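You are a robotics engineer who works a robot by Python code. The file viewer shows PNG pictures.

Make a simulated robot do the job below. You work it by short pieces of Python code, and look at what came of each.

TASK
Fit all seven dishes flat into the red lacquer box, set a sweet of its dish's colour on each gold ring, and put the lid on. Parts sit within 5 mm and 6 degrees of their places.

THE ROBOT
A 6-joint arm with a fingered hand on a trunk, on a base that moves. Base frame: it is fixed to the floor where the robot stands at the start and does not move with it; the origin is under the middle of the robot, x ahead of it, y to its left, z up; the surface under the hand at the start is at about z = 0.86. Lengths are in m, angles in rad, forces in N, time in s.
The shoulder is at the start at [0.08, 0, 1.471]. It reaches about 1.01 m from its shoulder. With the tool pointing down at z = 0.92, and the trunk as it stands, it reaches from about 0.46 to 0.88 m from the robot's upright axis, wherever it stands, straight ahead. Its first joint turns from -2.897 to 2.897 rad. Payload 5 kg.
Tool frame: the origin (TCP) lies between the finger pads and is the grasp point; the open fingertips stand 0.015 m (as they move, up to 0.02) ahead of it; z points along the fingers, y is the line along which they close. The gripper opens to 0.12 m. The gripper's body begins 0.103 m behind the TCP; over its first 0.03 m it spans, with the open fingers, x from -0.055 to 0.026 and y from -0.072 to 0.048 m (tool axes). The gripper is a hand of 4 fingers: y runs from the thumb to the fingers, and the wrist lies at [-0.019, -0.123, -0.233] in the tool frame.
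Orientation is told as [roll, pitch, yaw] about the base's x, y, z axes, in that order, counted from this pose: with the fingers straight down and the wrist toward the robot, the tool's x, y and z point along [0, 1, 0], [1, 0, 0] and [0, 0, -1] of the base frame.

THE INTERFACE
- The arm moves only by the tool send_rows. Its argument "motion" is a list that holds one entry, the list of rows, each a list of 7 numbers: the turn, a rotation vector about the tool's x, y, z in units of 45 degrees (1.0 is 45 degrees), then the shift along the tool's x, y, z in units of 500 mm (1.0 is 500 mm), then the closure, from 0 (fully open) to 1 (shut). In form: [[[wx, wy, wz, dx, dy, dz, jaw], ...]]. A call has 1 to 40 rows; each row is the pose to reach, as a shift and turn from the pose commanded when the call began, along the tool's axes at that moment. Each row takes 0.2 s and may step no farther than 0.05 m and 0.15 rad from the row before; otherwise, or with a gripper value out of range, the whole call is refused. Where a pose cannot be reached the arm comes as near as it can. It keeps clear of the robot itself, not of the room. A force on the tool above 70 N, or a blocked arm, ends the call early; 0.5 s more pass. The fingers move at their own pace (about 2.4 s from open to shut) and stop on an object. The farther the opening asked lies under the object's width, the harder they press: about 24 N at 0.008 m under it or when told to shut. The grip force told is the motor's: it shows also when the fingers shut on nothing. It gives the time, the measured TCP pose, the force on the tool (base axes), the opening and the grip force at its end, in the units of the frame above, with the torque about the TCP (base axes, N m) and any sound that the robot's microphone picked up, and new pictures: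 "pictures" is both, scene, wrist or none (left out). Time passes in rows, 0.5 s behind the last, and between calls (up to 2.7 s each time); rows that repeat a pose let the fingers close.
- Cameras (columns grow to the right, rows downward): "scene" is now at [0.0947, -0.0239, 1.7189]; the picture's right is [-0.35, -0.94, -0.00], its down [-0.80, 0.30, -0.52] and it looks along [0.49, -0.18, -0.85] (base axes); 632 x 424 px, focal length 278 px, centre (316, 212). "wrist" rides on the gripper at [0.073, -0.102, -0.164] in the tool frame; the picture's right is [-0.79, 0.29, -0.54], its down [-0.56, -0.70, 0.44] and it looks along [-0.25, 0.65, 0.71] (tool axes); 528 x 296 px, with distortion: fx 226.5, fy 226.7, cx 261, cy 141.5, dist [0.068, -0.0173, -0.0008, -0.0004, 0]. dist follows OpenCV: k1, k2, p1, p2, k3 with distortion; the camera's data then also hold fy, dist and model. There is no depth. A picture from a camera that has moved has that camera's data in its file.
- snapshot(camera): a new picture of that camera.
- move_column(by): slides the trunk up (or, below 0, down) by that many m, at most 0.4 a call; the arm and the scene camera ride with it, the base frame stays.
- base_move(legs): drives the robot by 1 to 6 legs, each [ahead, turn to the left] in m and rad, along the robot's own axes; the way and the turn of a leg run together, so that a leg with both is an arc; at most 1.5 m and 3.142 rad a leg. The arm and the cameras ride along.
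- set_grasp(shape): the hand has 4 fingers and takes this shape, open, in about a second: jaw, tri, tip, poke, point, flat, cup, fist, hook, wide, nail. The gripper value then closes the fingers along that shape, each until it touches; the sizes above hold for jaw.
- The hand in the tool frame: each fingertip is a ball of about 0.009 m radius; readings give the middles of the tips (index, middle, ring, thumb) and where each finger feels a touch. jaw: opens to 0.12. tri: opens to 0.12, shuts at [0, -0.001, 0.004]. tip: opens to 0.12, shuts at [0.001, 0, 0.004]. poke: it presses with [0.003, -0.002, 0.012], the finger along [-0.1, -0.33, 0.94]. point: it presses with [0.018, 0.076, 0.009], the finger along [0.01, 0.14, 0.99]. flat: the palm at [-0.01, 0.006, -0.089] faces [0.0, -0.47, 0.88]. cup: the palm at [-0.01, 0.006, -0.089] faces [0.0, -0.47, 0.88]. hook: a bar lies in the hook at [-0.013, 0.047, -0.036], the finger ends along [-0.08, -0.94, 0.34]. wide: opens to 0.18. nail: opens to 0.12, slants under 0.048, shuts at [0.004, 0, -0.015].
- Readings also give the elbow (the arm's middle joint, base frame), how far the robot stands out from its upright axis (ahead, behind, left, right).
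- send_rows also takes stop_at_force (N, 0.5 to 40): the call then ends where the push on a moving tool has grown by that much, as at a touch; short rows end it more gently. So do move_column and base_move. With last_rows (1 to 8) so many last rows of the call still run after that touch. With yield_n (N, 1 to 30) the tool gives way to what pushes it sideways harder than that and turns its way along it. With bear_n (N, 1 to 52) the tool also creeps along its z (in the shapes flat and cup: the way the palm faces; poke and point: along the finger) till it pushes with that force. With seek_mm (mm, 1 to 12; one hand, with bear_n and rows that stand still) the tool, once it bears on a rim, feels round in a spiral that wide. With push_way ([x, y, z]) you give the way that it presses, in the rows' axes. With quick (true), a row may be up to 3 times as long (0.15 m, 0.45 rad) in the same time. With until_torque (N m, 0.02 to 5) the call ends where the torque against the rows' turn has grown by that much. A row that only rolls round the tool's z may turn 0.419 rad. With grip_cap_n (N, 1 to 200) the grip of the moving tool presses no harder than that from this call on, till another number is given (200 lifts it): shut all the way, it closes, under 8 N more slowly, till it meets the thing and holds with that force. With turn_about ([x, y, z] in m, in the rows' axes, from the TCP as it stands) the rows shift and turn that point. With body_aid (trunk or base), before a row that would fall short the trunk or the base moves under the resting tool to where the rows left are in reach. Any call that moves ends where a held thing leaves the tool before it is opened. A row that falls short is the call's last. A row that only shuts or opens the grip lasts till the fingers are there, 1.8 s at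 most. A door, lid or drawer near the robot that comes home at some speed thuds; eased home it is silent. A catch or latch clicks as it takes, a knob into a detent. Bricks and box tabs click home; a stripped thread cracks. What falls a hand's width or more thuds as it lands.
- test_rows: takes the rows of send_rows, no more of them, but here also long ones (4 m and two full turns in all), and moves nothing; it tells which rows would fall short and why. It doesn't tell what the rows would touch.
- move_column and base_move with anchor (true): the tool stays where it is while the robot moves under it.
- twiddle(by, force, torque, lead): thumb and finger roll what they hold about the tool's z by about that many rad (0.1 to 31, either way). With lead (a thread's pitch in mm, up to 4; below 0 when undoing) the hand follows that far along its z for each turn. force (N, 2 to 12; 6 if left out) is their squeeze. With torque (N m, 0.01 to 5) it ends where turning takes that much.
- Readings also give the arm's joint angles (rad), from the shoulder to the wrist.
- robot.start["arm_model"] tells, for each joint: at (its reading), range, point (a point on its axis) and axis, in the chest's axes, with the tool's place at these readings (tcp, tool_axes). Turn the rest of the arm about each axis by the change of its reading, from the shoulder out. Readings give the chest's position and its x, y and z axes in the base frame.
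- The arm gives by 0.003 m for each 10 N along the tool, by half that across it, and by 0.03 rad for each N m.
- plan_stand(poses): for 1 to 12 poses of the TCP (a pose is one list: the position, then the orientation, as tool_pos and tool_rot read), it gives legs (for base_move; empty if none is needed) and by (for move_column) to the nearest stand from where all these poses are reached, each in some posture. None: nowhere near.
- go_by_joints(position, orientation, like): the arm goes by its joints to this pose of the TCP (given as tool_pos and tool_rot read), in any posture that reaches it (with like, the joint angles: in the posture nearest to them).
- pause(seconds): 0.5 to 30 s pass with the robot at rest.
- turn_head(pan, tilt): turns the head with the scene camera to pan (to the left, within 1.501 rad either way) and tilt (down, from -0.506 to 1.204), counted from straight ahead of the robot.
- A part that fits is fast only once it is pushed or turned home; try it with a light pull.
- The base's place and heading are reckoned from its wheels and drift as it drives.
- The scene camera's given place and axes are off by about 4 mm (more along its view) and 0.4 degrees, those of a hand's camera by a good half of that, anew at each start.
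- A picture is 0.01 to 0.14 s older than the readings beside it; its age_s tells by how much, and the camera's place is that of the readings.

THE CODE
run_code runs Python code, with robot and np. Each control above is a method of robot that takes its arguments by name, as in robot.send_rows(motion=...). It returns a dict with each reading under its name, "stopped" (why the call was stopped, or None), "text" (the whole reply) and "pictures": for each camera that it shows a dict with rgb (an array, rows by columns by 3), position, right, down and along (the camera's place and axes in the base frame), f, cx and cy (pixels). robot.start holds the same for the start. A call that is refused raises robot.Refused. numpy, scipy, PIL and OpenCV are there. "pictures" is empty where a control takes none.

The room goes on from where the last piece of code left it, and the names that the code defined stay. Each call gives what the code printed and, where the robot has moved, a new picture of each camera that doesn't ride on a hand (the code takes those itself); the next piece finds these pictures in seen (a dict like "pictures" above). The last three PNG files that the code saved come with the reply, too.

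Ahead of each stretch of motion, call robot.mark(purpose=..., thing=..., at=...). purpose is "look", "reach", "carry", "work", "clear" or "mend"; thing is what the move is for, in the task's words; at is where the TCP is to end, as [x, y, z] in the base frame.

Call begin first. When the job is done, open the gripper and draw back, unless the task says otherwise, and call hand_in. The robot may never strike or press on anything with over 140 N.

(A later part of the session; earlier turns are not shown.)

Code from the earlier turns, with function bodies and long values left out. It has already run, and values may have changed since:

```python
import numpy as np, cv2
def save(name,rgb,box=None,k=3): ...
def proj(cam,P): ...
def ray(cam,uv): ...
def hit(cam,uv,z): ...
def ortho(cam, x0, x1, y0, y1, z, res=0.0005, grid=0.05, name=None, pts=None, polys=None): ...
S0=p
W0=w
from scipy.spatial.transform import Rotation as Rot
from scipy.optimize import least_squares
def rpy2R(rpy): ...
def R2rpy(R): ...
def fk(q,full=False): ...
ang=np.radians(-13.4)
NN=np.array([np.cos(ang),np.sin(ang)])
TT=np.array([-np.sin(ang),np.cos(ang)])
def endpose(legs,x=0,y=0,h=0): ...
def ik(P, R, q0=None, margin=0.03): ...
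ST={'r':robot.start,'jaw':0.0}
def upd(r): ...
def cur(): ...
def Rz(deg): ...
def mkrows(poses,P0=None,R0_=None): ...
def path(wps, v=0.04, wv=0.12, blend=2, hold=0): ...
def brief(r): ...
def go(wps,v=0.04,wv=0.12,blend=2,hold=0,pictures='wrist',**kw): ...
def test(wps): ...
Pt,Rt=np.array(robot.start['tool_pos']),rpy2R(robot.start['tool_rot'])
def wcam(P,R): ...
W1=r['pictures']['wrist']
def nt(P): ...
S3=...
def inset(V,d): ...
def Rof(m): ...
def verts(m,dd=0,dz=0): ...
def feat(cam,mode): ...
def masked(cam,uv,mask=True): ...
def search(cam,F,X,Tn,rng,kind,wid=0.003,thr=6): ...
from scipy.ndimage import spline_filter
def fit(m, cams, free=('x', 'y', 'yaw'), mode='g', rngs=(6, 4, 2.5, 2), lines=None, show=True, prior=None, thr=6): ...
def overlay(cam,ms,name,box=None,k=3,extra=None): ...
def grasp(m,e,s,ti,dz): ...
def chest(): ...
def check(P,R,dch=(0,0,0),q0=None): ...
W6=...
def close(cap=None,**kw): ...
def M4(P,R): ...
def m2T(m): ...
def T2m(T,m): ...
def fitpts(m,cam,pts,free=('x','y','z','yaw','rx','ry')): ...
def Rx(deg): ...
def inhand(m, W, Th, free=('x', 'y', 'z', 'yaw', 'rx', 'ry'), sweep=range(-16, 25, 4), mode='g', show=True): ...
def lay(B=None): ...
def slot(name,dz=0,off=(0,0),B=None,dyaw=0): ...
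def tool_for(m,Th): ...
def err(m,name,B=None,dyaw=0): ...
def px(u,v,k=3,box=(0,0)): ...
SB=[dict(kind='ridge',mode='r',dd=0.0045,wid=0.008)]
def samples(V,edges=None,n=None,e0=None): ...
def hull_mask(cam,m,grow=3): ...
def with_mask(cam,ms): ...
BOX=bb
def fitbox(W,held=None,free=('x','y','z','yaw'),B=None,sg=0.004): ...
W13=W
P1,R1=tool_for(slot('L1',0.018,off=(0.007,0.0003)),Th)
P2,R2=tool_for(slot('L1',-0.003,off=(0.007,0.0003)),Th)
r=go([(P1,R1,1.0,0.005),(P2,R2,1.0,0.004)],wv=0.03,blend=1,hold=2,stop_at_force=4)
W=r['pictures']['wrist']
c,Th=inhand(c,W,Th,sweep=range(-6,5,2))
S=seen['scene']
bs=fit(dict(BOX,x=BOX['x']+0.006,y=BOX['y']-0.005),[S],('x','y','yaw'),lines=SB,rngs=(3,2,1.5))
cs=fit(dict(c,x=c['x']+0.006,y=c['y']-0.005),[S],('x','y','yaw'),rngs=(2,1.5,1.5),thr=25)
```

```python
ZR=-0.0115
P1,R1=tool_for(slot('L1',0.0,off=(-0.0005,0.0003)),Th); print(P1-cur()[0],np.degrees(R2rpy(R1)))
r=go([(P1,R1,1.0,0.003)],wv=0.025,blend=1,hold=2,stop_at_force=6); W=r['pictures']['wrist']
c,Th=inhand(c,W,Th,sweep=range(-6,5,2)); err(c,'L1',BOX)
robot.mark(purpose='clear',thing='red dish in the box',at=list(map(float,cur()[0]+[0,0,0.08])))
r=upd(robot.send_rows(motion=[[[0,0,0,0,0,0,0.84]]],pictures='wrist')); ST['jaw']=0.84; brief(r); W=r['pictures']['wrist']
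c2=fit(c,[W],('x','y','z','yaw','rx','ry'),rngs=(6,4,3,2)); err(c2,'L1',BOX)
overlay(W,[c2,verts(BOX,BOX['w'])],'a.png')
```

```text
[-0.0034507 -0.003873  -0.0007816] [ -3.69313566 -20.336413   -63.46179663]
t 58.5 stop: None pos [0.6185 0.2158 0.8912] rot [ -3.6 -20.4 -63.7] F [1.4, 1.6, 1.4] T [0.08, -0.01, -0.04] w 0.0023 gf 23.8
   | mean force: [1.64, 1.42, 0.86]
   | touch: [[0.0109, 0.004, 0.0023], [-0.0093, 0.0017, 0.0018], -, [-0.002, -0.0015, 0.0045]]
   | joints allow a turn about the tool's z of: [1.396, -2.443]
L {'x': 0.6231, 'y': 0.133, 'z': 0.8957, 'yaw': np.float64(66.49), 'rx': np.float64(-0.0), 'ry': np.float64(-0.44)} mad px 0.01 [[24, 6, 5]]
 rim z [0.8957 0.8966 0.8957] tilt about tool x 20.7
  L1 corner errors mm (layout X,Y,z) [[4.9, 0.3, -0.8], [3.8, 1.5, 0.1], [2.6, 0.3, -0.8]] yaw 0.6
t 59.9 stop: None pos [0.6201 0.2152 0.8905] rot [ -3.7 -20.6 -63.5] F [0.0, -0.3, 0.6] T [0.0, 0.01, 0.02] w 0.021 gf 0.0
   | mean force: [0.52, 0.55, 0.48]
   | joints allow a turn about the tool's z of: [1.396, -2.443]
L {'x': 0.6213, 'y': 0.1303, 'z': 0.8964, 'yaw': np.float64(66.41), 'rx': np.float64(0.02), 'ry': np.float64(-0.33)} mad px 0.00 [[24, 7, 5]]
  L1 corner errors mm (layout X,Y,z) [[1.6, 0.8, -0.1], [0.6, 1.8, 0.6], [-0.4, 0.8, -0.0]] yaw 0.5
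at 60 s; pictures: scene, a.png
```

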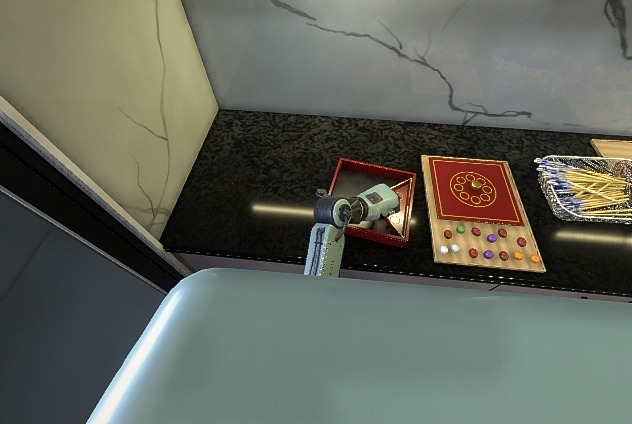

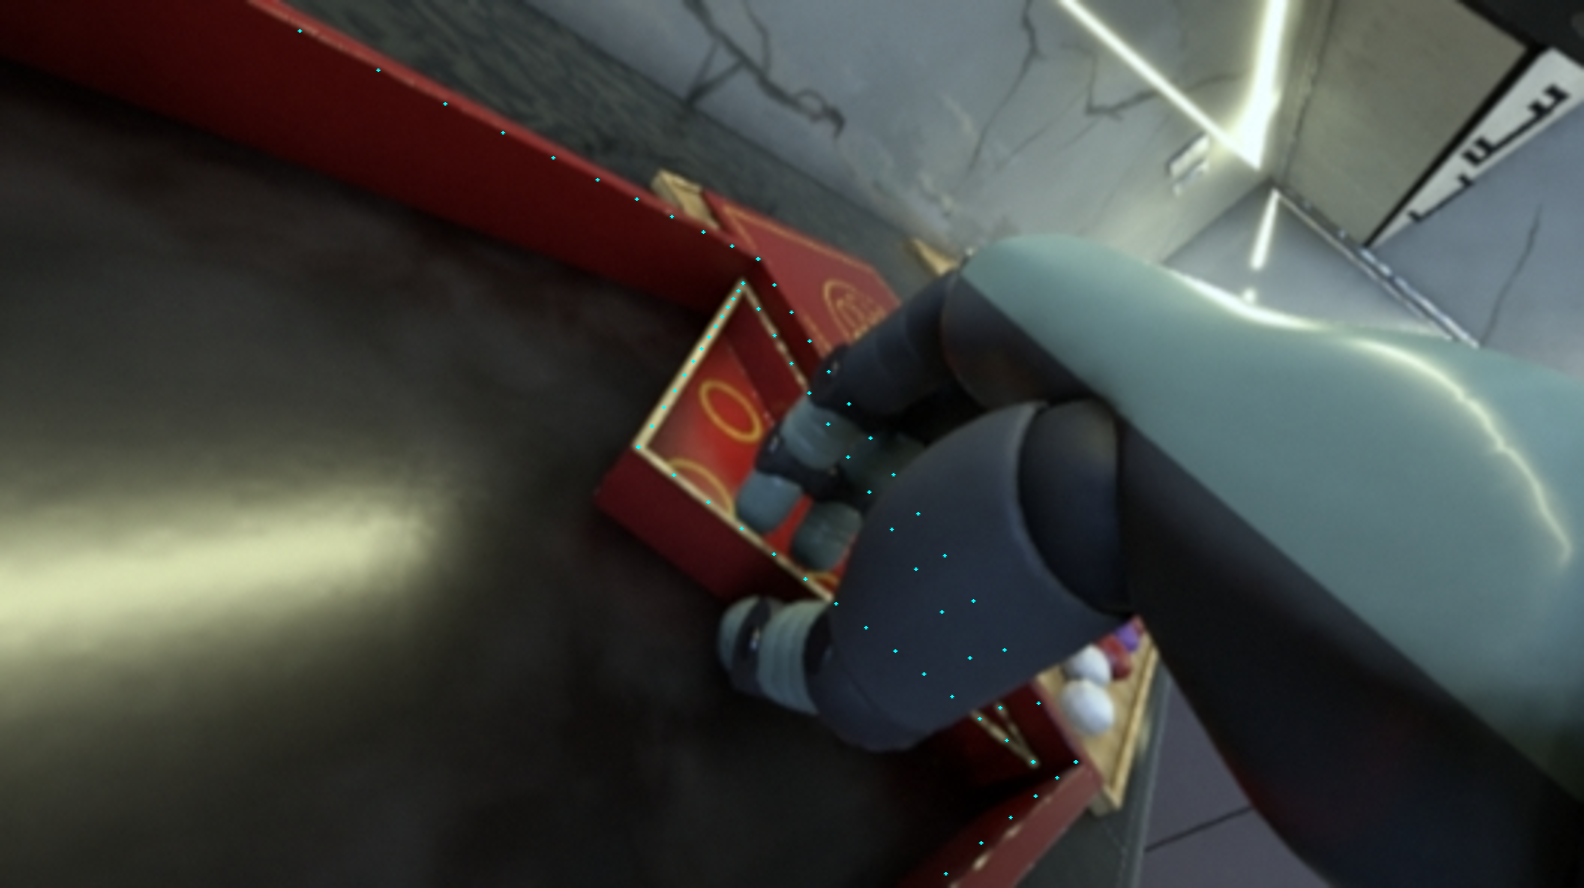

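```python
def xy(n,t,z=None):
    p=NN*n+TT*t
    return np.array([p[0],p[1]]) if z is None else np.array([p[0],p[1],z])
def rob():
    x,y,h=ST['r']['robot x, y, heading']; return np.array([x,y])@NN,np.array([x,y])@TT,h
PL={'L1':c2}
RT=dict(k='L',x=0.420,y=-0.728,z=0.897,yaw=np.radians(-11.9))
RT=fit(RT,[S3],('x','y','yaw'),rngs=(3,2,1.5),thr=20); print(nt(verts(RT)))
Pg,yg=grasp(RT,1,0.34,True,-0.007); print(Pg,nt(Pg),yg)
for tt in (-0.58,-0.65,-0.72):
    d=xy(0,tt-rob()[1],0); q=check(Pg,Rz(yg),d); check(Pg,Rz(yg)@Rx(28),d,q); check(Pg+[0,0,0.17],Rz(yg)@Rx(28),d,q)
P,R=cur()
tgt=xy(0.60,0.50,1.07)
r=go([(P+[0,0,0.035],R,0.84,0.02),(tgt,Rz(yg),0.78)],hold=0,wv=0.13)
W=r['pictures']['wrist']; W15=W
S=robot.snapshot(camera='scene')['pictures']['scene']
bs=fit(dict(BOX,x=BOX['x']+0.006,y=BOX['y']-0.005),[S],('x','y','yaw'),lines=SB,rngs=(3,2,1.5))
cs=fit(dict(slot('L1',B=bs)),[S],('x','y','yaw'),rngs=(2,1.5,1.5),thr=25); err(cs,'L1',bs)
overlay(W,[c2,verts(BOX,BOX['w'])],'a.png'); save('b.png',S['rgb'],(310,145,430,255),8)
```

```text
L {'x': 0.4242, 'y': -0.7274, 'yaw': np.float64(-12.4)} mad px 0.11 [[24, 24, 24]]
[[ 0.58571782 -0.7231938 ]
 [ 0.6976735  -0.60725535]
 [ 0.58173505 -0.49529967]]
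[ 0.50842534 -0.70624379  0.89      ] [ 0.65825443 -0.56919042] 32.60122167157723
ik err 0.0000 q [ 1.86  0.63  0.    1.25  0.56 -1.55 -1.  ] elbow n,t,z [ 0.265 -0.577  1.055] wrist n,t [ 0.587 -0.671]
ik err 0.0000 q [ 1.7   0.86  0.    0.92  0.13 -1.68 -0.91] elbow n,t,z [ 0.335 -0.541  1.123] wrist n,t [ 0.673 -0.582]
ik err 0.0141 q [ 1.7   1.03  0.    1.05  0.14 -1.98 -0.86] elbow n,t,z [ 0.371 -0.545  1.186] wrist n,t [ 0.684 -0.584]
ik err 0.0000 q [ 1.75  0.59  0.    1.33  0.52 -1.53 -0.89] elbow n,t,z [ 0.259 -0.614  1.044] wrist n,t [ 0.587 -0.671]
ik err 0.0000 q [ 1.59  0.84  0.    0.95  0.12 -1.68 -0.8 ] elbow n,t,z [ 0.333 -0.576  1.117] wrist n,t [ 0.673 -0.582]
ik err 0.0154 q [ 1.6   1.02  0.    1.08  0.13 -1.98 -0.76] elbow n,t,z [ 0.371 -0.577  1.18 ] wrist n,t [ 0.685 -0.583]
ik err 0.0000 q [ 1.63  0.57  0.    1.36  0.47 -1.49 -0.79] elbow n,t,z [ 0.256 -0.653  1.038] wrist n,t [ 0.587 -0.671]
ik err 0.0000 q [ 1.49  0.85  0.    0.94  0.1  -1.66 -0.7 ] elbow n,t,z [ 0.334 -0.611  1.12 ] wrist n,t [ 0.673 -0.582]
ik err 0.0105 q [ 1.49  1.02  0.    1.09  0.11 -1.98 -0.66] elbow n,t,z [ 0.369 -0.609  1.179] wrist n,t [ 0.681 -0.582]
t 63.8 stop: None pos [0.6995 0.3452 1.0723] rot [ 0.3  0.2 32.4] F [0.8, 0.7, 0.8] T [-0.02, 0.02, -0.01] w 0.0269 gf 0.0
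   | joints allow a turn about the tool's z of: [1.571, 0.0]
B {'x': 0.6761, 'y': 0.2343, 'yaw': np.float64(-23.78)} mad px 0.24 [[60, 39, 60, 31]]
L {'x': 0.6271, 'y': 0.1244, 'yaw': np.float64(66.19)} mad px 0.18 [[13, 14, 24]]
  L1 corner errors mm (layout X,Y,z) [[-0.3, 0.5, 0.0], [-0.3, 0.4, 0.0], [-0.2, 0.5, 0.0]] yaw -0.0
at 64 s; pictures: scene, a.png, b.png
```

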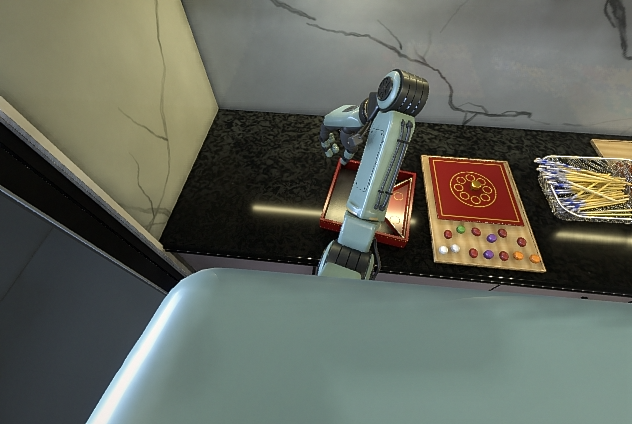

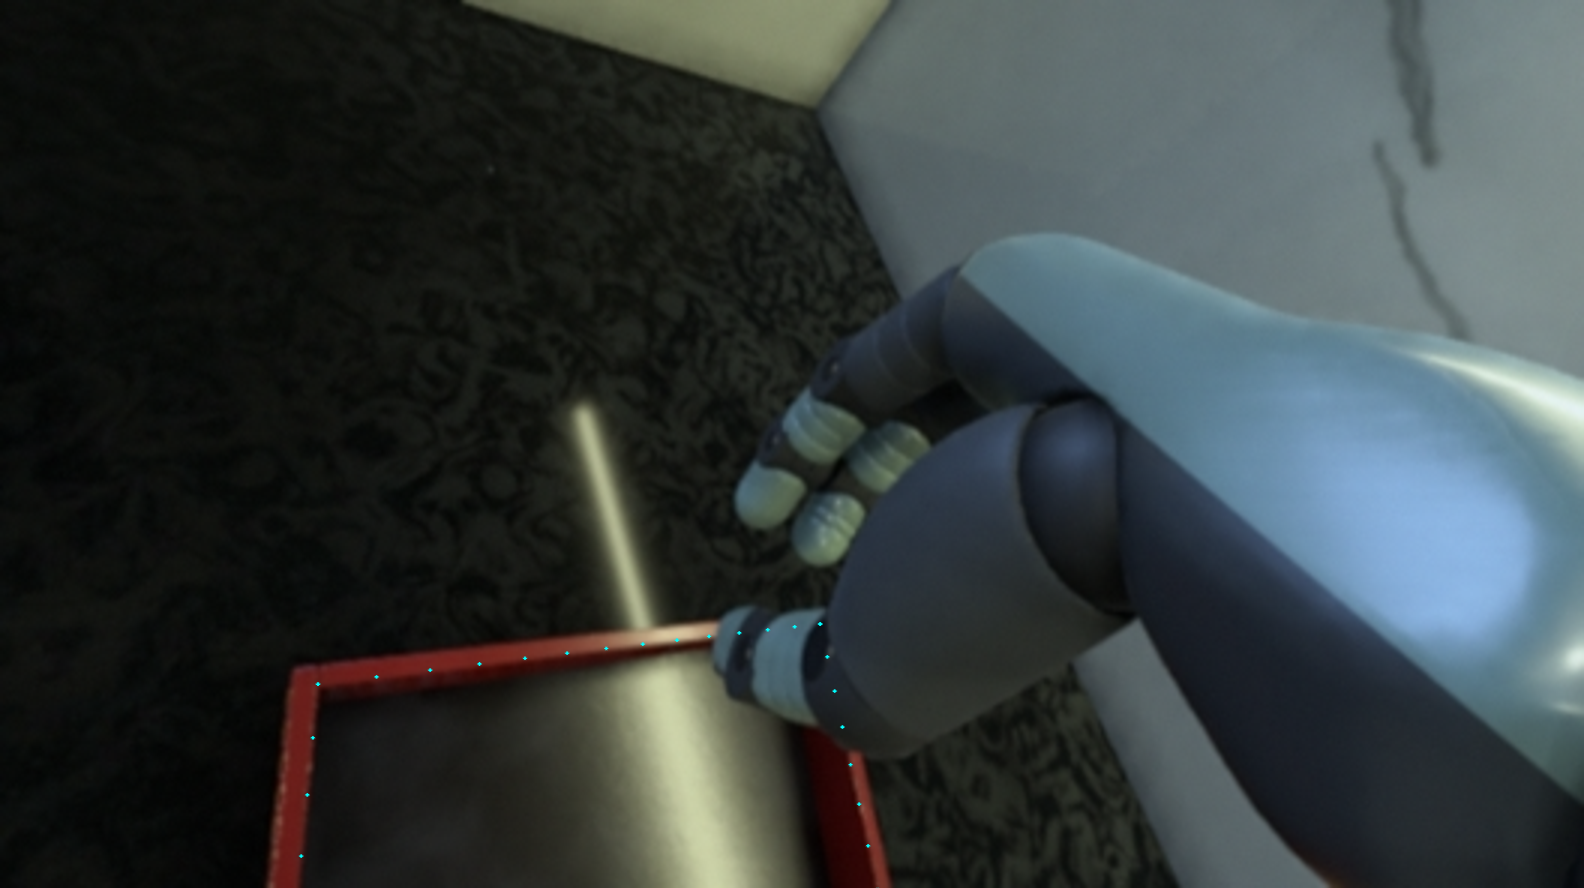

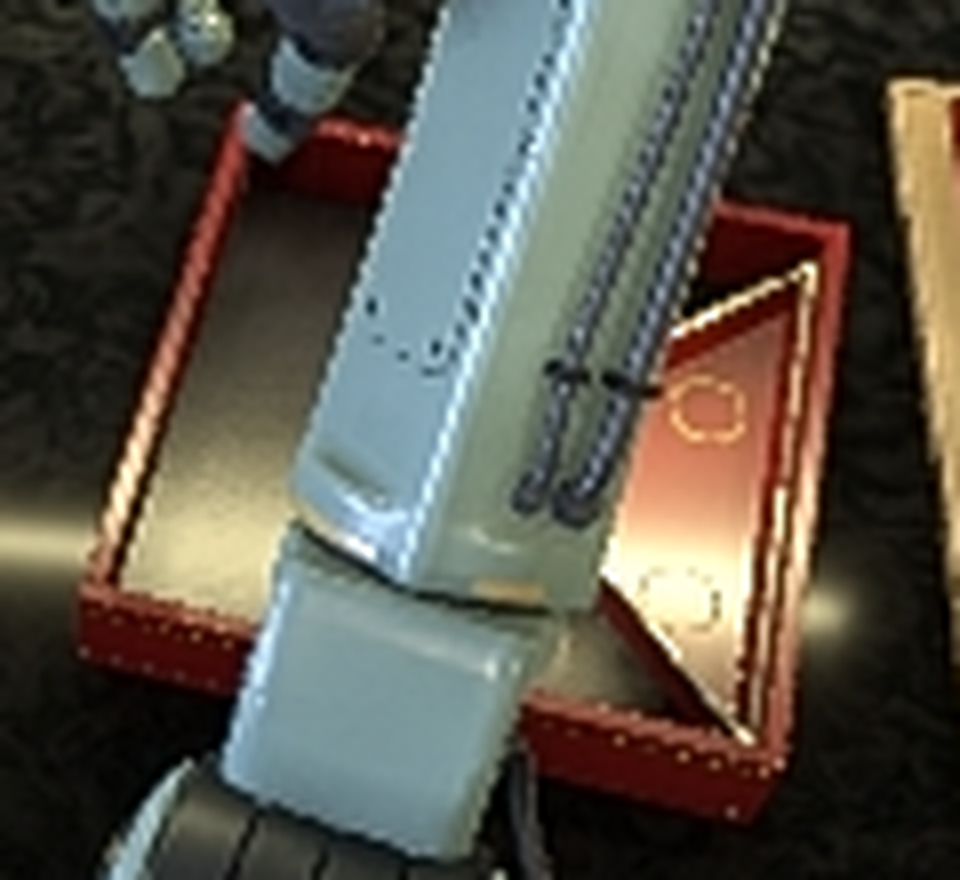

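```python
def drive(t_to,n_to=0.0,**kw):
    n,t,h=rob(); d=t_to-t; h0=ang+np.pi/2
    # one arc whose mean heading leads to n_to, but with the end heading kept within 0.015 of parallel
    mean=h0-(n_to-n)/d; turn=float(np.clip(h+2*(mean-h),h0-0.012,h0+0.012)-h)
    r=upd(robot.base_move(legs=[[float(d),turn]],**kw)); brief(r); print('robot n,t,h',np.round(rob(),4)); return r
def snap(c='wrist'): return robot.snapshot(camera=c)['pictures'][c]
def orthoNT(cam,n0,n1,t0,t1,z,res=0.0005,name=None,polys=None,grid=0.05,pts=None):
    A=np.eye(3); A[:2,0]=NN; A[:2,1]=TT
    c=dict(cam)
    for k in ('position','right','down','along'): c[k]=A.T@cam[k]
    return ortho(c,n0,n1,t0,t1,z,res,grid,name,None if pts is None else [A.T@np.array(q) for q in pts],None if polys is None else [np.asarray(pl)@A for pl in polys])
robot.mark(purpose='reach',thing='second red dish',at=list(map(float,Pg)))
r=drive(-0.68); S7=r['pictures']['scene']; W16=snap()
save('a.png',W16['rgb'],None,3); orthoNT(S7,0.45,1.0,-1.0,-0.3,0.897,name='b.png'); orthoNT(W16,0.5,1.0,-0.85,-0.35,0.897,res=0.0005,name='c.png');
```

```text
t 70.3 stop: None pos [ 0.4179 -0.8056  1.0707] rot [ 0.3  0.  31.3] F [0.1, 0.6, 0.3] T [-0.03, -0.01, 0.02] w 0.0269 gf 0.1
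robot n,t,h [-0.0047 -0.7023  1.324 ]
at 70 s; pictures: scene, a.png, b.png, c.png
```

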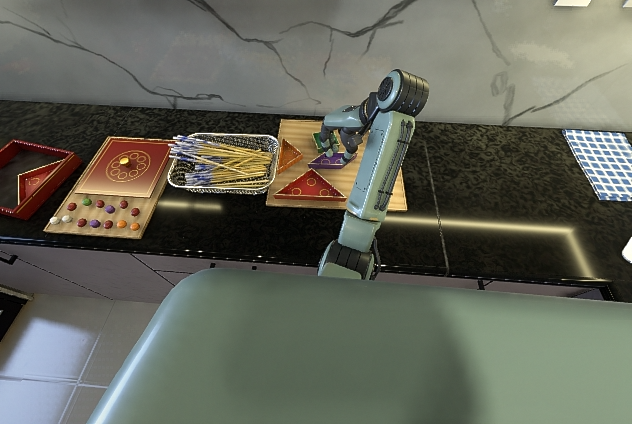

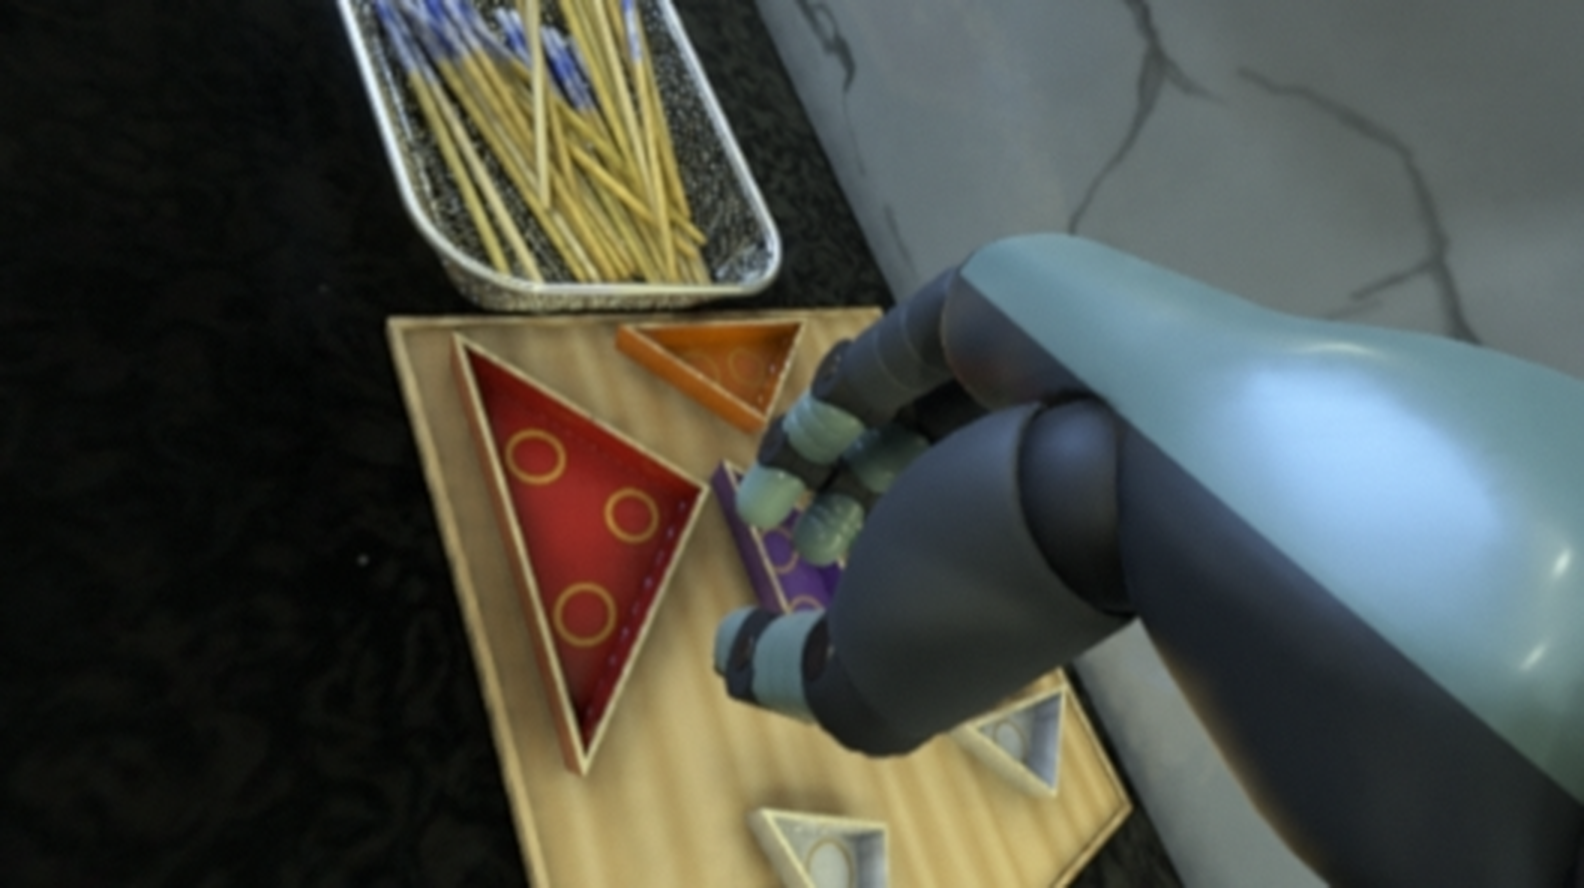

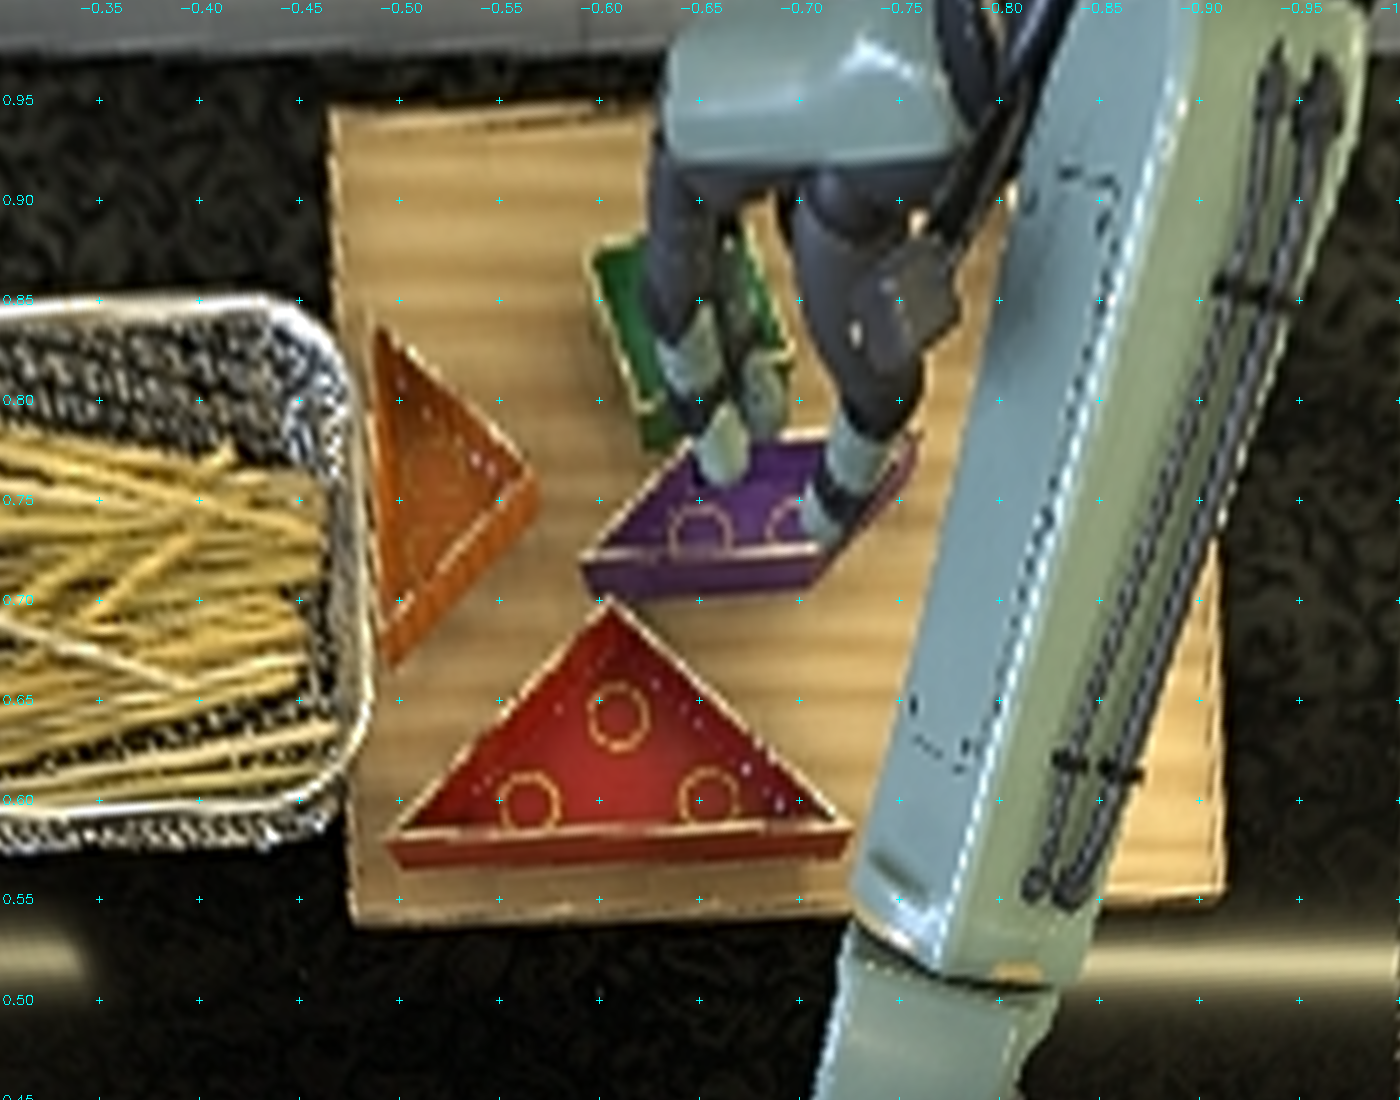

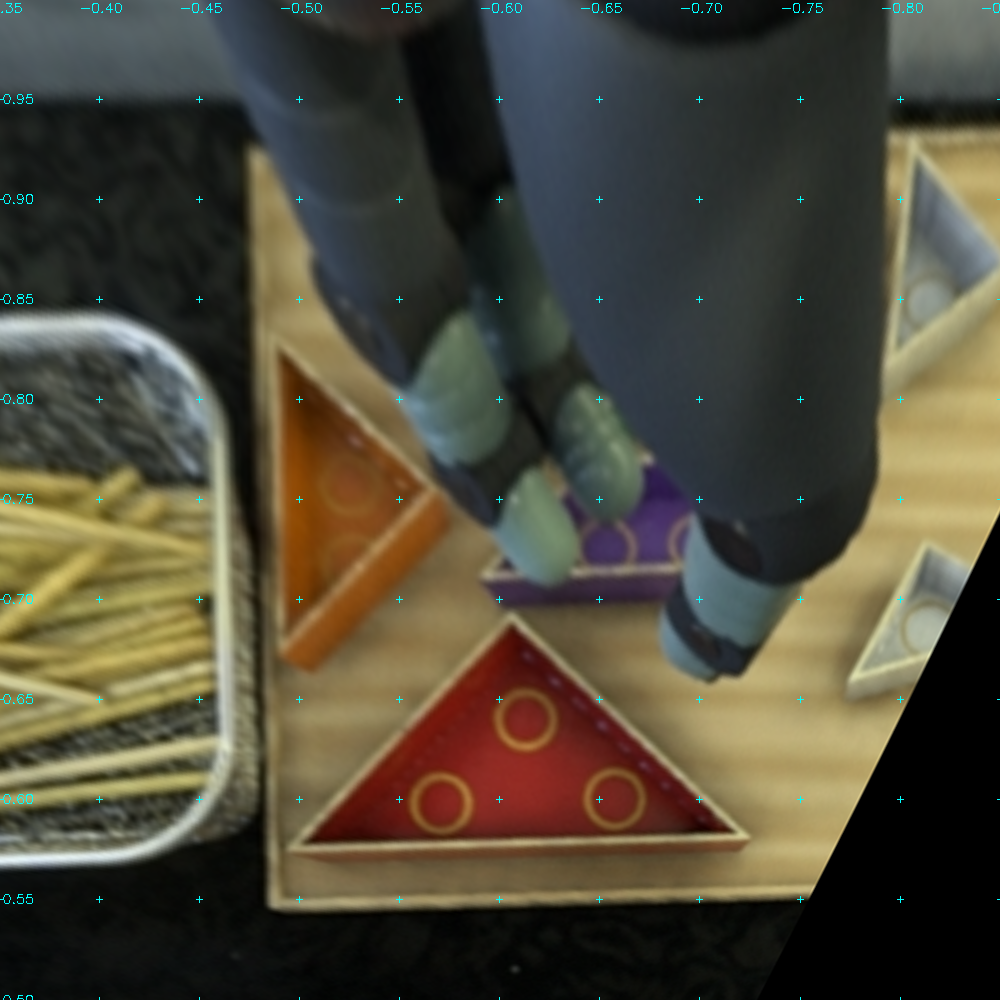

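```python
def mk(k,n,t,yawrel,z=0.897): p=xy(n,t); return dict(k=k,x=p[0],y=p[1],z=z,yaw=np.radians(yawrel)+ang)
RT=fit(mk('L',0.577,-0.611,1.5),[W16],('x','y','z','yaw'),rngs=(4,3,2))
print(nt(verts(RT)))
OR=fit(mk('M',0.752,-0.488,-89,RT['z']),[W16],('x','y','yaw','u'),mode='b',rngs=(3,2,1.5))
OR=fit(mk('M',0.752,-0.488,-89,RT['z']),[W16],('x','y','yaw','d'),mode='b',rngs=(3,2,1.5)); print(nt(verts(OR)))
WF=fit(mk('S',0.873,-0.797,-97,RT['z']),[W16],('x','y','yaw','d'),mode='yel',rngs=(3,2,1.5),thr=3); print(nt(verts(WF)))
def local(m,P): return (np.asarray(P)-[m['x'],m['y'],m['z']])@Rof(m)
def ringfit(cam,P0,z,mode='yel',r0=0.014,free_r=True):
    F=spline_filter(feat(cam,mode),3); x=np.array([P0[0],P0[1],r0])
    th=np.linspace(0,2*np.pi,40,endpoint=False); U=np.c_[np.cos(th),np.sin(th),0*th]; Tn=np.c_[-np.sin(th),np.cos(th),0*th]
    for rng in (4,2.5,1.5):
        X=np.array([x[0],x[1],z])+x[2]*U; q,nrm,ok,_=search(cam,F,X,Tn,rng,'ridge',0.002,4)
        f=lambda y:np.r_[(((proj(cam,np.array([y[0],y[1],z])+y[2]*U)-q)*nrm).sum(1))[ok],(y[2]-r0)*(300 if free_r else 1e4)]
        x=least_squares(f,x,loss='cauchy',f_scale=0.4,x_scale=0.001).x
    return np.array([x[0],x[1],z]),x[2],int(ok.sum())
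for uv in ((536,457),(631,516),(585,615)):
    z=RT['z']-0.020; c_,r_,n_=ringfit(W16,hit(W16,px(*uv),z),z); print(np.round(local(RT,c_),4),round(r_,4),n_)
overlay(W16,[RT,OR,WF],'a.png',(120,80,400,296),5)
```

```text
L {'x': 0.4202, 'y': -0.7254, 'z': 0.8949, 'yaw': np.float64(-11.84)} mad px 0.01 [[24, 24, 24]]
[[ 0.58243251 -0.72217808]
 [ 0.69325795 -0.60515877]
 [ 0.57623863 -0.49433333]]
M {'x': 0.6223, 'y': -0.6467, 'yaw': np.float64(-101.87), 'u': 0.0599} mad px 0.09 [[24, 20, 24]]
M {'x': 0.6224, 'y': -0.6467, 'yaw': np.float64(-101.87), 'd': 0.0026} mad px 0.09 [[24, 20, 24]]
[[ 0.67673388 -0.48951089]
 [ 0.75745484 -0.56602031]
 [ 0.83396425 -0.48529934]]
S {'x': 0.6737, 'y': -0.9674, 'yaw': np.float64(-108.75), 'd': -0.0102} mad px 0.19 [[16, 18, 0]]
[[ 0.79634742 -0.76695471]
 [ 0.87260916 -0.85897796]
 [ 0.96463241 -0.78271623]]
[ 0.0311  0.0459 -0.02  ] 0.0143 40
[ 0.0745 -0.0006 -0.02  ] 0.0143 40
[ 0.0311 -0.0468 -0.02  ] 0.0144 40
at 70 s; pictures: a.png
```

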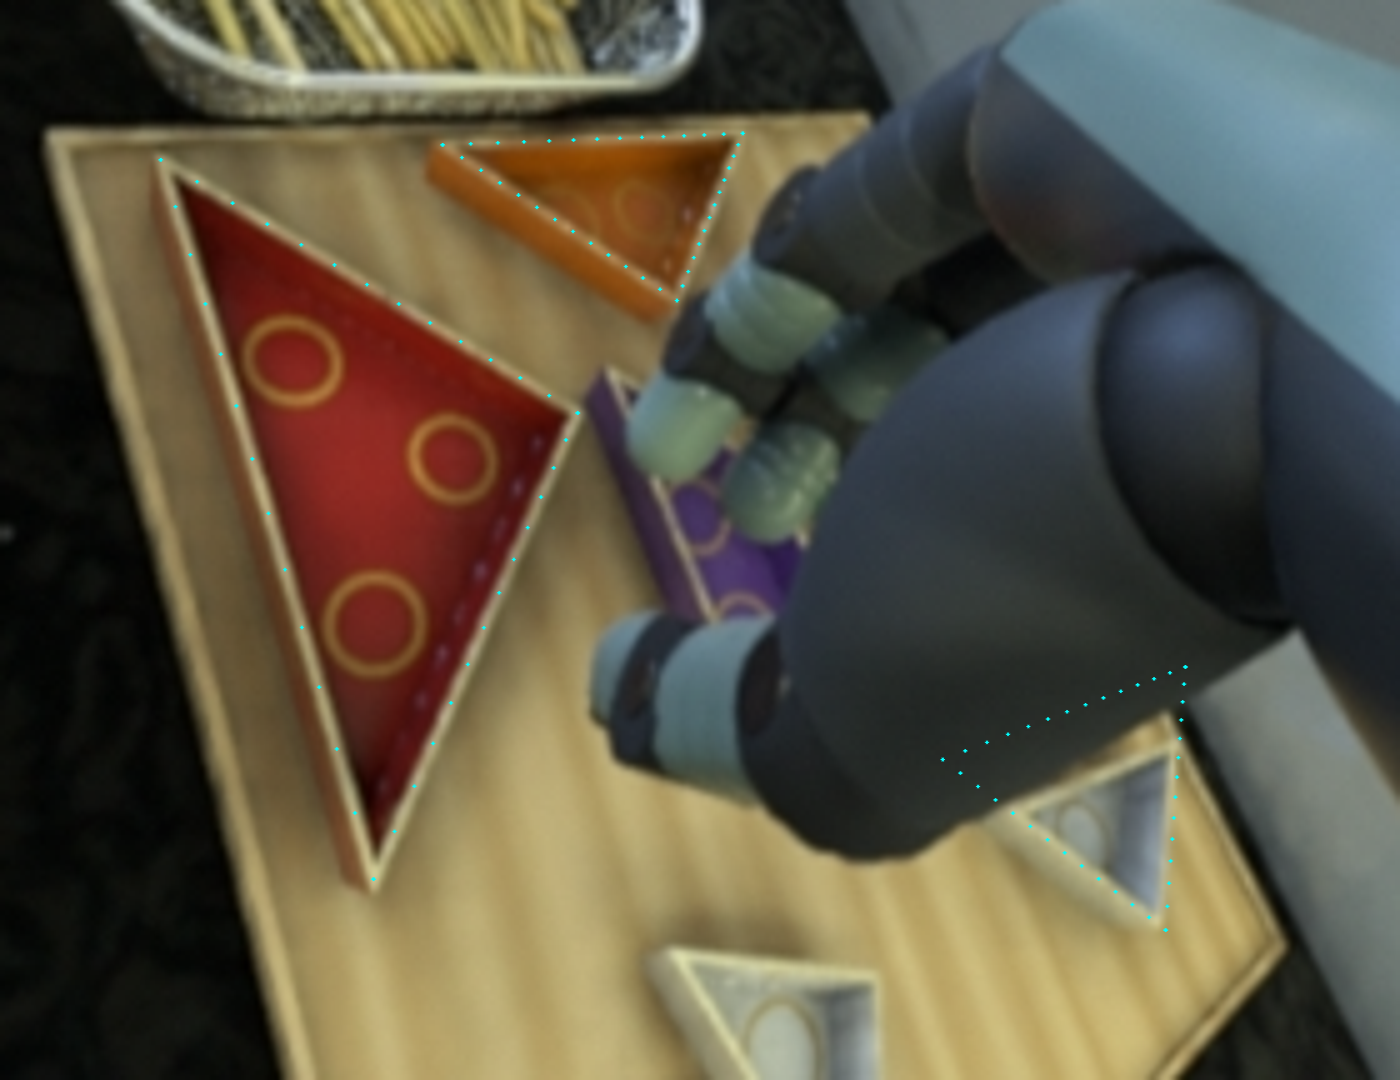

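```python
def invortho(cam,n,t,z0,z):
    P=xy(n,t,z0); c=cam['position']; return c+(P-c)*(z-c[2])/(z0-c[2])
for z in (0.92,0.93,0.94,0.95,0.96):
    a=nt(hit(W16,px(640,290),z)); b=nt(invortho(S7,0.70,-0.481,0.897,z)); c_=nt(hit(S0,(330+640/6,100+470/6),z))
    f1=nt(hit(W16,px(715,130),z)); f2=nt(invortho(S7,0.848,-0.38,0.897,z))
    print(z,np.round(a,3),np.round(b,3),np.round(c_,3),'far rim',np.round(f1,3),np.round(f2,3))
BK=np.array([hit(W16,px(*uv),0.945) for uv in ((365,60),(410,190),(440,240),(490,278),(540,290),(640,290),(740,289),(772,270),(775,240),(750,190),(690,60))]); print(np.round(nt(BK),3))
```

```text
0.92 [ 0.68  -0.479] [ 0.68  -0.487] [ 0.67  -0.512] far rim [ 0.798 -0.326] [ 0.823 -0.389]
0.93 [ 0.673 -0.487] [ 0.671 -0.49 ] [ 0.663 -0.505] far rim [ 0.788 -0.338] [ 0.812 -0.393]
0.94 [ 0.667 -0.494] [ 0.662 -0.492] [ 0.656 -0.499] far rim [ 0.777 -0.35 ] [ 0.801 -0.397]
0.95 [ 0.66  -0.501] [ 0.653 -0.495] [ 0.649 -0.493] far rim [ 0.767 -0.362] [ 0.79  -0.401]
0.96 [ 0.653 -0.508] [ 0.644 -0.498] [ 0.641 -0.486] far rim [ 0.756 -0.374] [ 0.779 -0.406]
[[ 0.555 -0.362]
 [ 0.558 -0.443]
 [ 0.565 -0.472]
 [ 0.583 -0.493]
 [ 0.606 -0.499]
 [ 0.663 -0.497]
 [ 0.735 -0.495]
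 [ 0.769 -0.478]
 [ 0.784 -0.452]
 [ 0.781 -0.409]
 [ 0.777 -0.288]]
at 70 s; pictures: none, as the robot has not moved
```

```python
Wt=wcam(np.zeros(3),np.eye(3))
def onx(uv,x):
    d=ray(Wt,uv); return Wt['position']+d*(x-Wt['position'][0])/d[0]
print('open .027: DIP',onx(px(778,440),0.021),'PIP',onx(px(832,368),0.023),'MCP',onx(px(975,310),0.026))
print('thumb IP',onx(px(748,660),0.011),'MP',onx(px(820,660),0.015), onx(px(820,660),0.02))
print('open .12: PIP',onx(px(862,340),0.02))
print('held: DIP',onx(px(765,467),0.021),'PIP',onx(px(828,388),0.023),' thumb IP',onx(px(765,585),0.011),'MP',onx(px(822,610),0.015))
# outline of the index's back seen edge-on
for uv in ((737,490),(757,455),(790,405),(818,365),(850,335),(955,268)): print(uv,np.round(onx(px(*uv),0.014),3))
```

```text
open .027: DIP [ 0.021       0.02415175 -0.01710591] PIP [ 0.023       0.03620057 -0.04182591] MCP [ 0.026       0.00188074 -0.10349008]
thumb IP [ 0.011      -0.0427773  -0.02648709] MP [ 0.015      -0.05281014 -0.06418288] [ 0.02       -0.05718787 -0.07279192]
open .12: PIP [ 0.02        0.0462258  -0.04823385]
held: DIP [ 0.021       0.01417545 -0.01556939] PIP [ 0.023       0.02608712 -0.04414896]  thumb IP [ 0.011      -0.02153742 -0.02131203] MP [ 0.015      -0.04179861 -0.06004304]
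(737, 490) [0.014 0.029 0.022]
(757, 455) [0.014 0.043 0.017]
(790, 405) [0.014 0.06  0.005]
(818, 365) [ 0.014  0.073 -0.006]
(850, 335) [ 0.014  0.075 -0.025]
(955, 268) [ 0.014  0.059 -0.076]
at 70 s; pictures: none, as the robot has not moved
```

```python
RING={'L':[(0.031,0.0464),(0.0745,0),(0.031,-0.0464)]}
Pg,yg=grasp(RT,1,0.34,True,-0.0065); print(Pg,nt(Pg),yg); check(Pg,Rz(yg))
robot.mark(purpose='reach',thing='second red dish',at=list(map(float,Pg)))
r=go([(Pg+xy(-0.008,-0.008,0.085),Rz(yg),0.79),(Pg+[0,0,0.034],Rz(yg),0.79,0.02)],hold=1)
W=r['pictures']['wrist']; a=fit(RT,[W],('x','y','z','yaw'),rngs=(5,3,2)); overlay(W,[a],'a.png')
```

```text
[ 0.50416934 -0.70346965  0.88838743] [ 0.65347138 -0.56747812] 33.15718223309916
ik err 0.0000 q [ 1.63  0.58  0.    1.34  0.49 -1.49 -0.82] elbow n,t,z [ 0.252 -0.645  1.04 ] wrist n,t [ 0.583 -0.67 ]
t 72.5 stop: None pos [ 0.5047 -0.7011  0.9243] rot [-0.1  0.2 32.9] F [0.9, -0.5, -0.3] T [-0.01, -0.01, 0.02] w 0.0273 gf 0.0
   | joints allow a turn about the tool's z of: [2.793, -1.047]
L {'x': 0.4225, 'y': -0.7258, 'z': 0.8945, 'yaw': np.float64(-11.87)} mad px 0.04 [[5, 16, 13]]
at 72 s; pictures: scene, a.png
```

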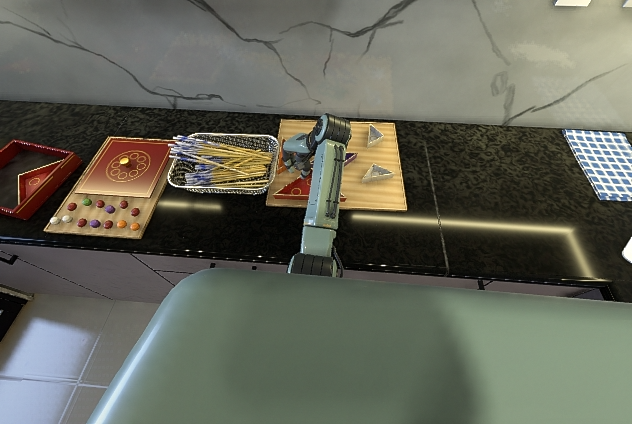

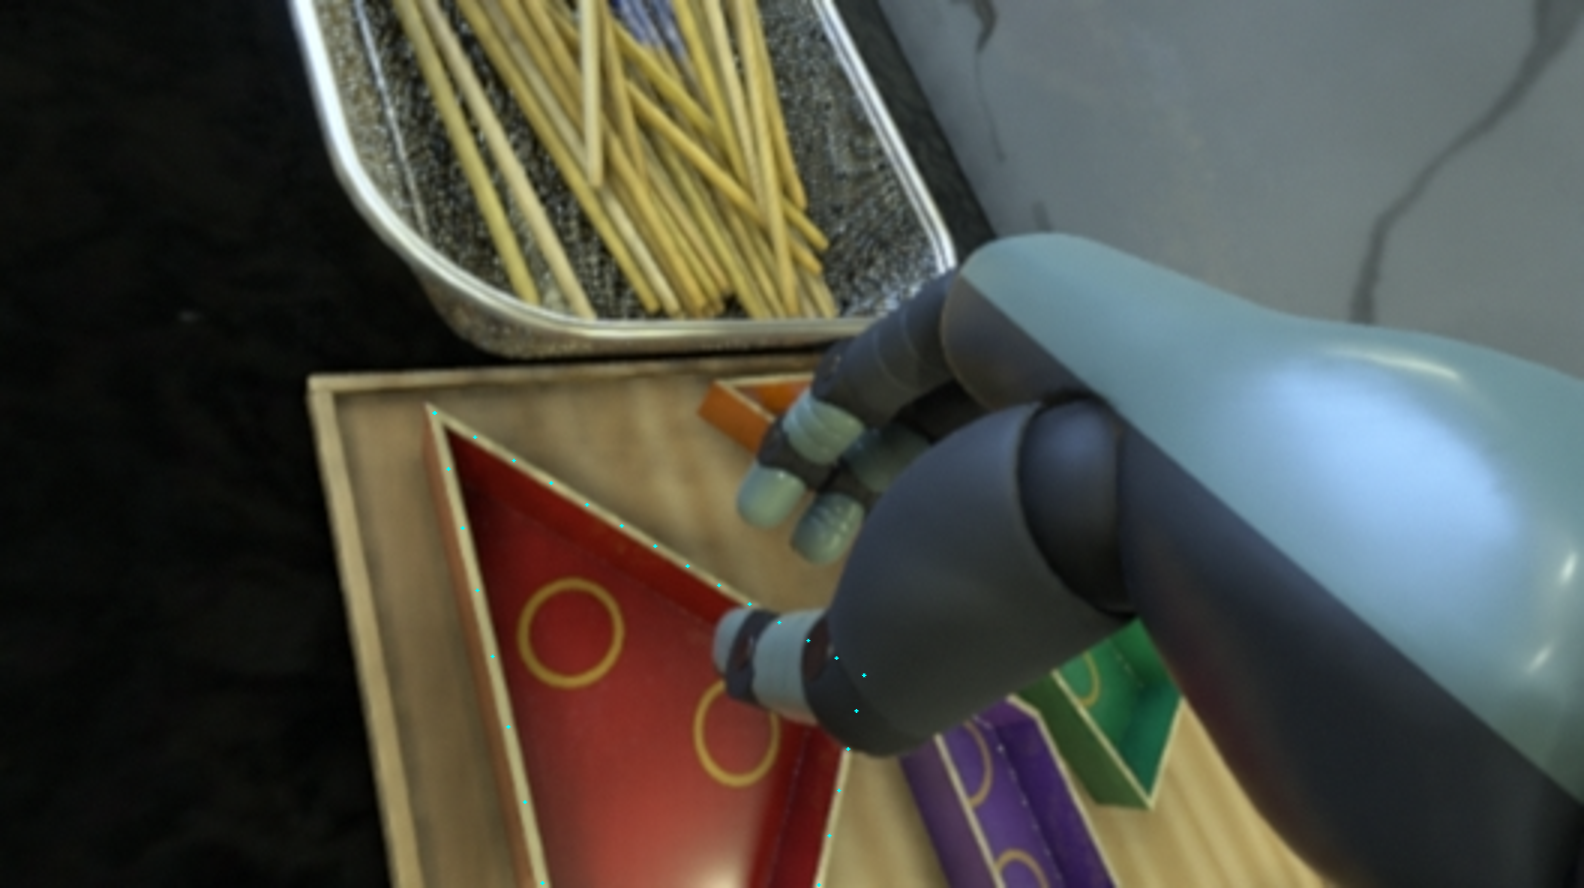

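```python
CTS=[]
def logct(W,P,R): CTS.append((R.T@(W['position']-P),R.T@np.c_[W['right'],W['down'],W['along']]))
logct(W0,Pt,Rt); logct(W1,np.array([0.579,0.0812,1.0888]),rpy2R([0.0,0.001,0.309])); logct(W6,np.array([0.8918,0.6185,0.8812]),rpy2R([-0.003,-0.005,0.544])); logct(W13,np.array([0.6223,0.2206,0.9135]),rpy2R([-0.06,-0.443,-1.086]))
def getW(r=None):
    W=dict(r['pictures']['wrist'] if r is not None else snap()); P,R=cur(); logct(W,P,R)
    p=np.mean([c[0] for c in CTS],0); A=Rot.from_matrix([c[1] for c in CTS]).mean().as_matrix()
    W['raw']={k:W[k] for k in ('position','right','down','along')}
    W['position']=P+R@p; W['right'],W['down'],W['along']=(R@A).T; W['tool']=(P,R)
    return W
W=getW(r); print(np.round([c[0] for c in CTS],4)); print(np.round([np.degrees(Rot.from_matrix(c[1]@CTS[0][1].T).as_rotvec()) for c in CTS],2))
RT=fit(a,[W],('x','y','z','yaw'),rngs=(3,2))
Pg,yg=grasp(RT,1,0.34,True,-0.0065)
r=go([(Pg,Rz(yg),0.83)],v=0.012,blend=1,stop_at_force=5)
W=getW(r); a=fit(RT,[W],('x','y','z','yaw'))
if not r['stopped'] and np.hypot(a['x']-RT['x'],a['y']-RT['y'])<0.005 and a['_obs'][0][4].sum()>20:
    r=close(); W=getW(r); a=fit(a,[W],('x','y','z','yaw')); c=a; Th=np.linalg.inv(M4(*cur()))@m2T(a)
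overlay(W,[a],'a.png')
```

```text
[[ 0.0732 -0.1037 -0.1643]
 [ 0.073  -0.1038 -0.165 ]
 [ 0.0719 -0.1019 -0.1646]
 [ 0.0728 -0.1031 -0.1649]
 [ 0.0722 -0.1023 -0.1632]]
[[-0.   -0.    0.  ]
 [-0.12  0.11 -0.14]
 [ 0.04  0.01 -0.11]
 [-0.1   0.23 -0.1 ]
 [-0.07 -0.01 -0.1 ]]
L {'x': 0.4215, 'y': -0.7256, 'z': 0.8956, 'yaw': np.float64(-11.92)} mad px 0.07 [[5, 16, 13]]
t 74.4 stop: None pos [ 0.504  -0.706   0.8889] rot [ 0.3  0.1 33.2] F [-0.2, 0.0, 0.2] T [-0.01, 0.01, 0.06] w 0.0195 gf 0.1
   | joints allow a turn about the tool's z of: [2.793, -0.873]
L {'x': 0.4218, 'y': -0.7275, 'z': 0.8955, 'yaw': np.float64(-12.06)} mad px 0.01 [[4, 13, 13]]
t 76.3 stop: None pos [ 0.5059 -0.7064  0.8879] rot [ 0.4  0.  33.2] F [-0.5, -0.3, -0.8] T [0.02, 0.01, -0.05] w 0.0024 gf 23.8
   | mean force: [-0.07, 0.05, 0.01]
   | touch: [[0.0103, 0.0035, 0.0034], [-0.0112, 0.0028, 0.0027], -, [-0.0004, 0.0005, 0.0033]]
   | joints allow a turn about the tool's z of: [2.793, -1.047]
[[0.0108, 0.0098, 0.004], [-0.0116, 0.0104, 0.0033], [-0.0335, -0.0072, -0.0747], [0.0005, -0.0065, 0.0028]]
L {'x': 0.4214, 'y': -0.7283, 'z': 0.8955, 'yaw': np.float64(-12.34)} mad px 0.10 [[3, 13, 13]]
at 76 s; pictures: scene, a.png
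```

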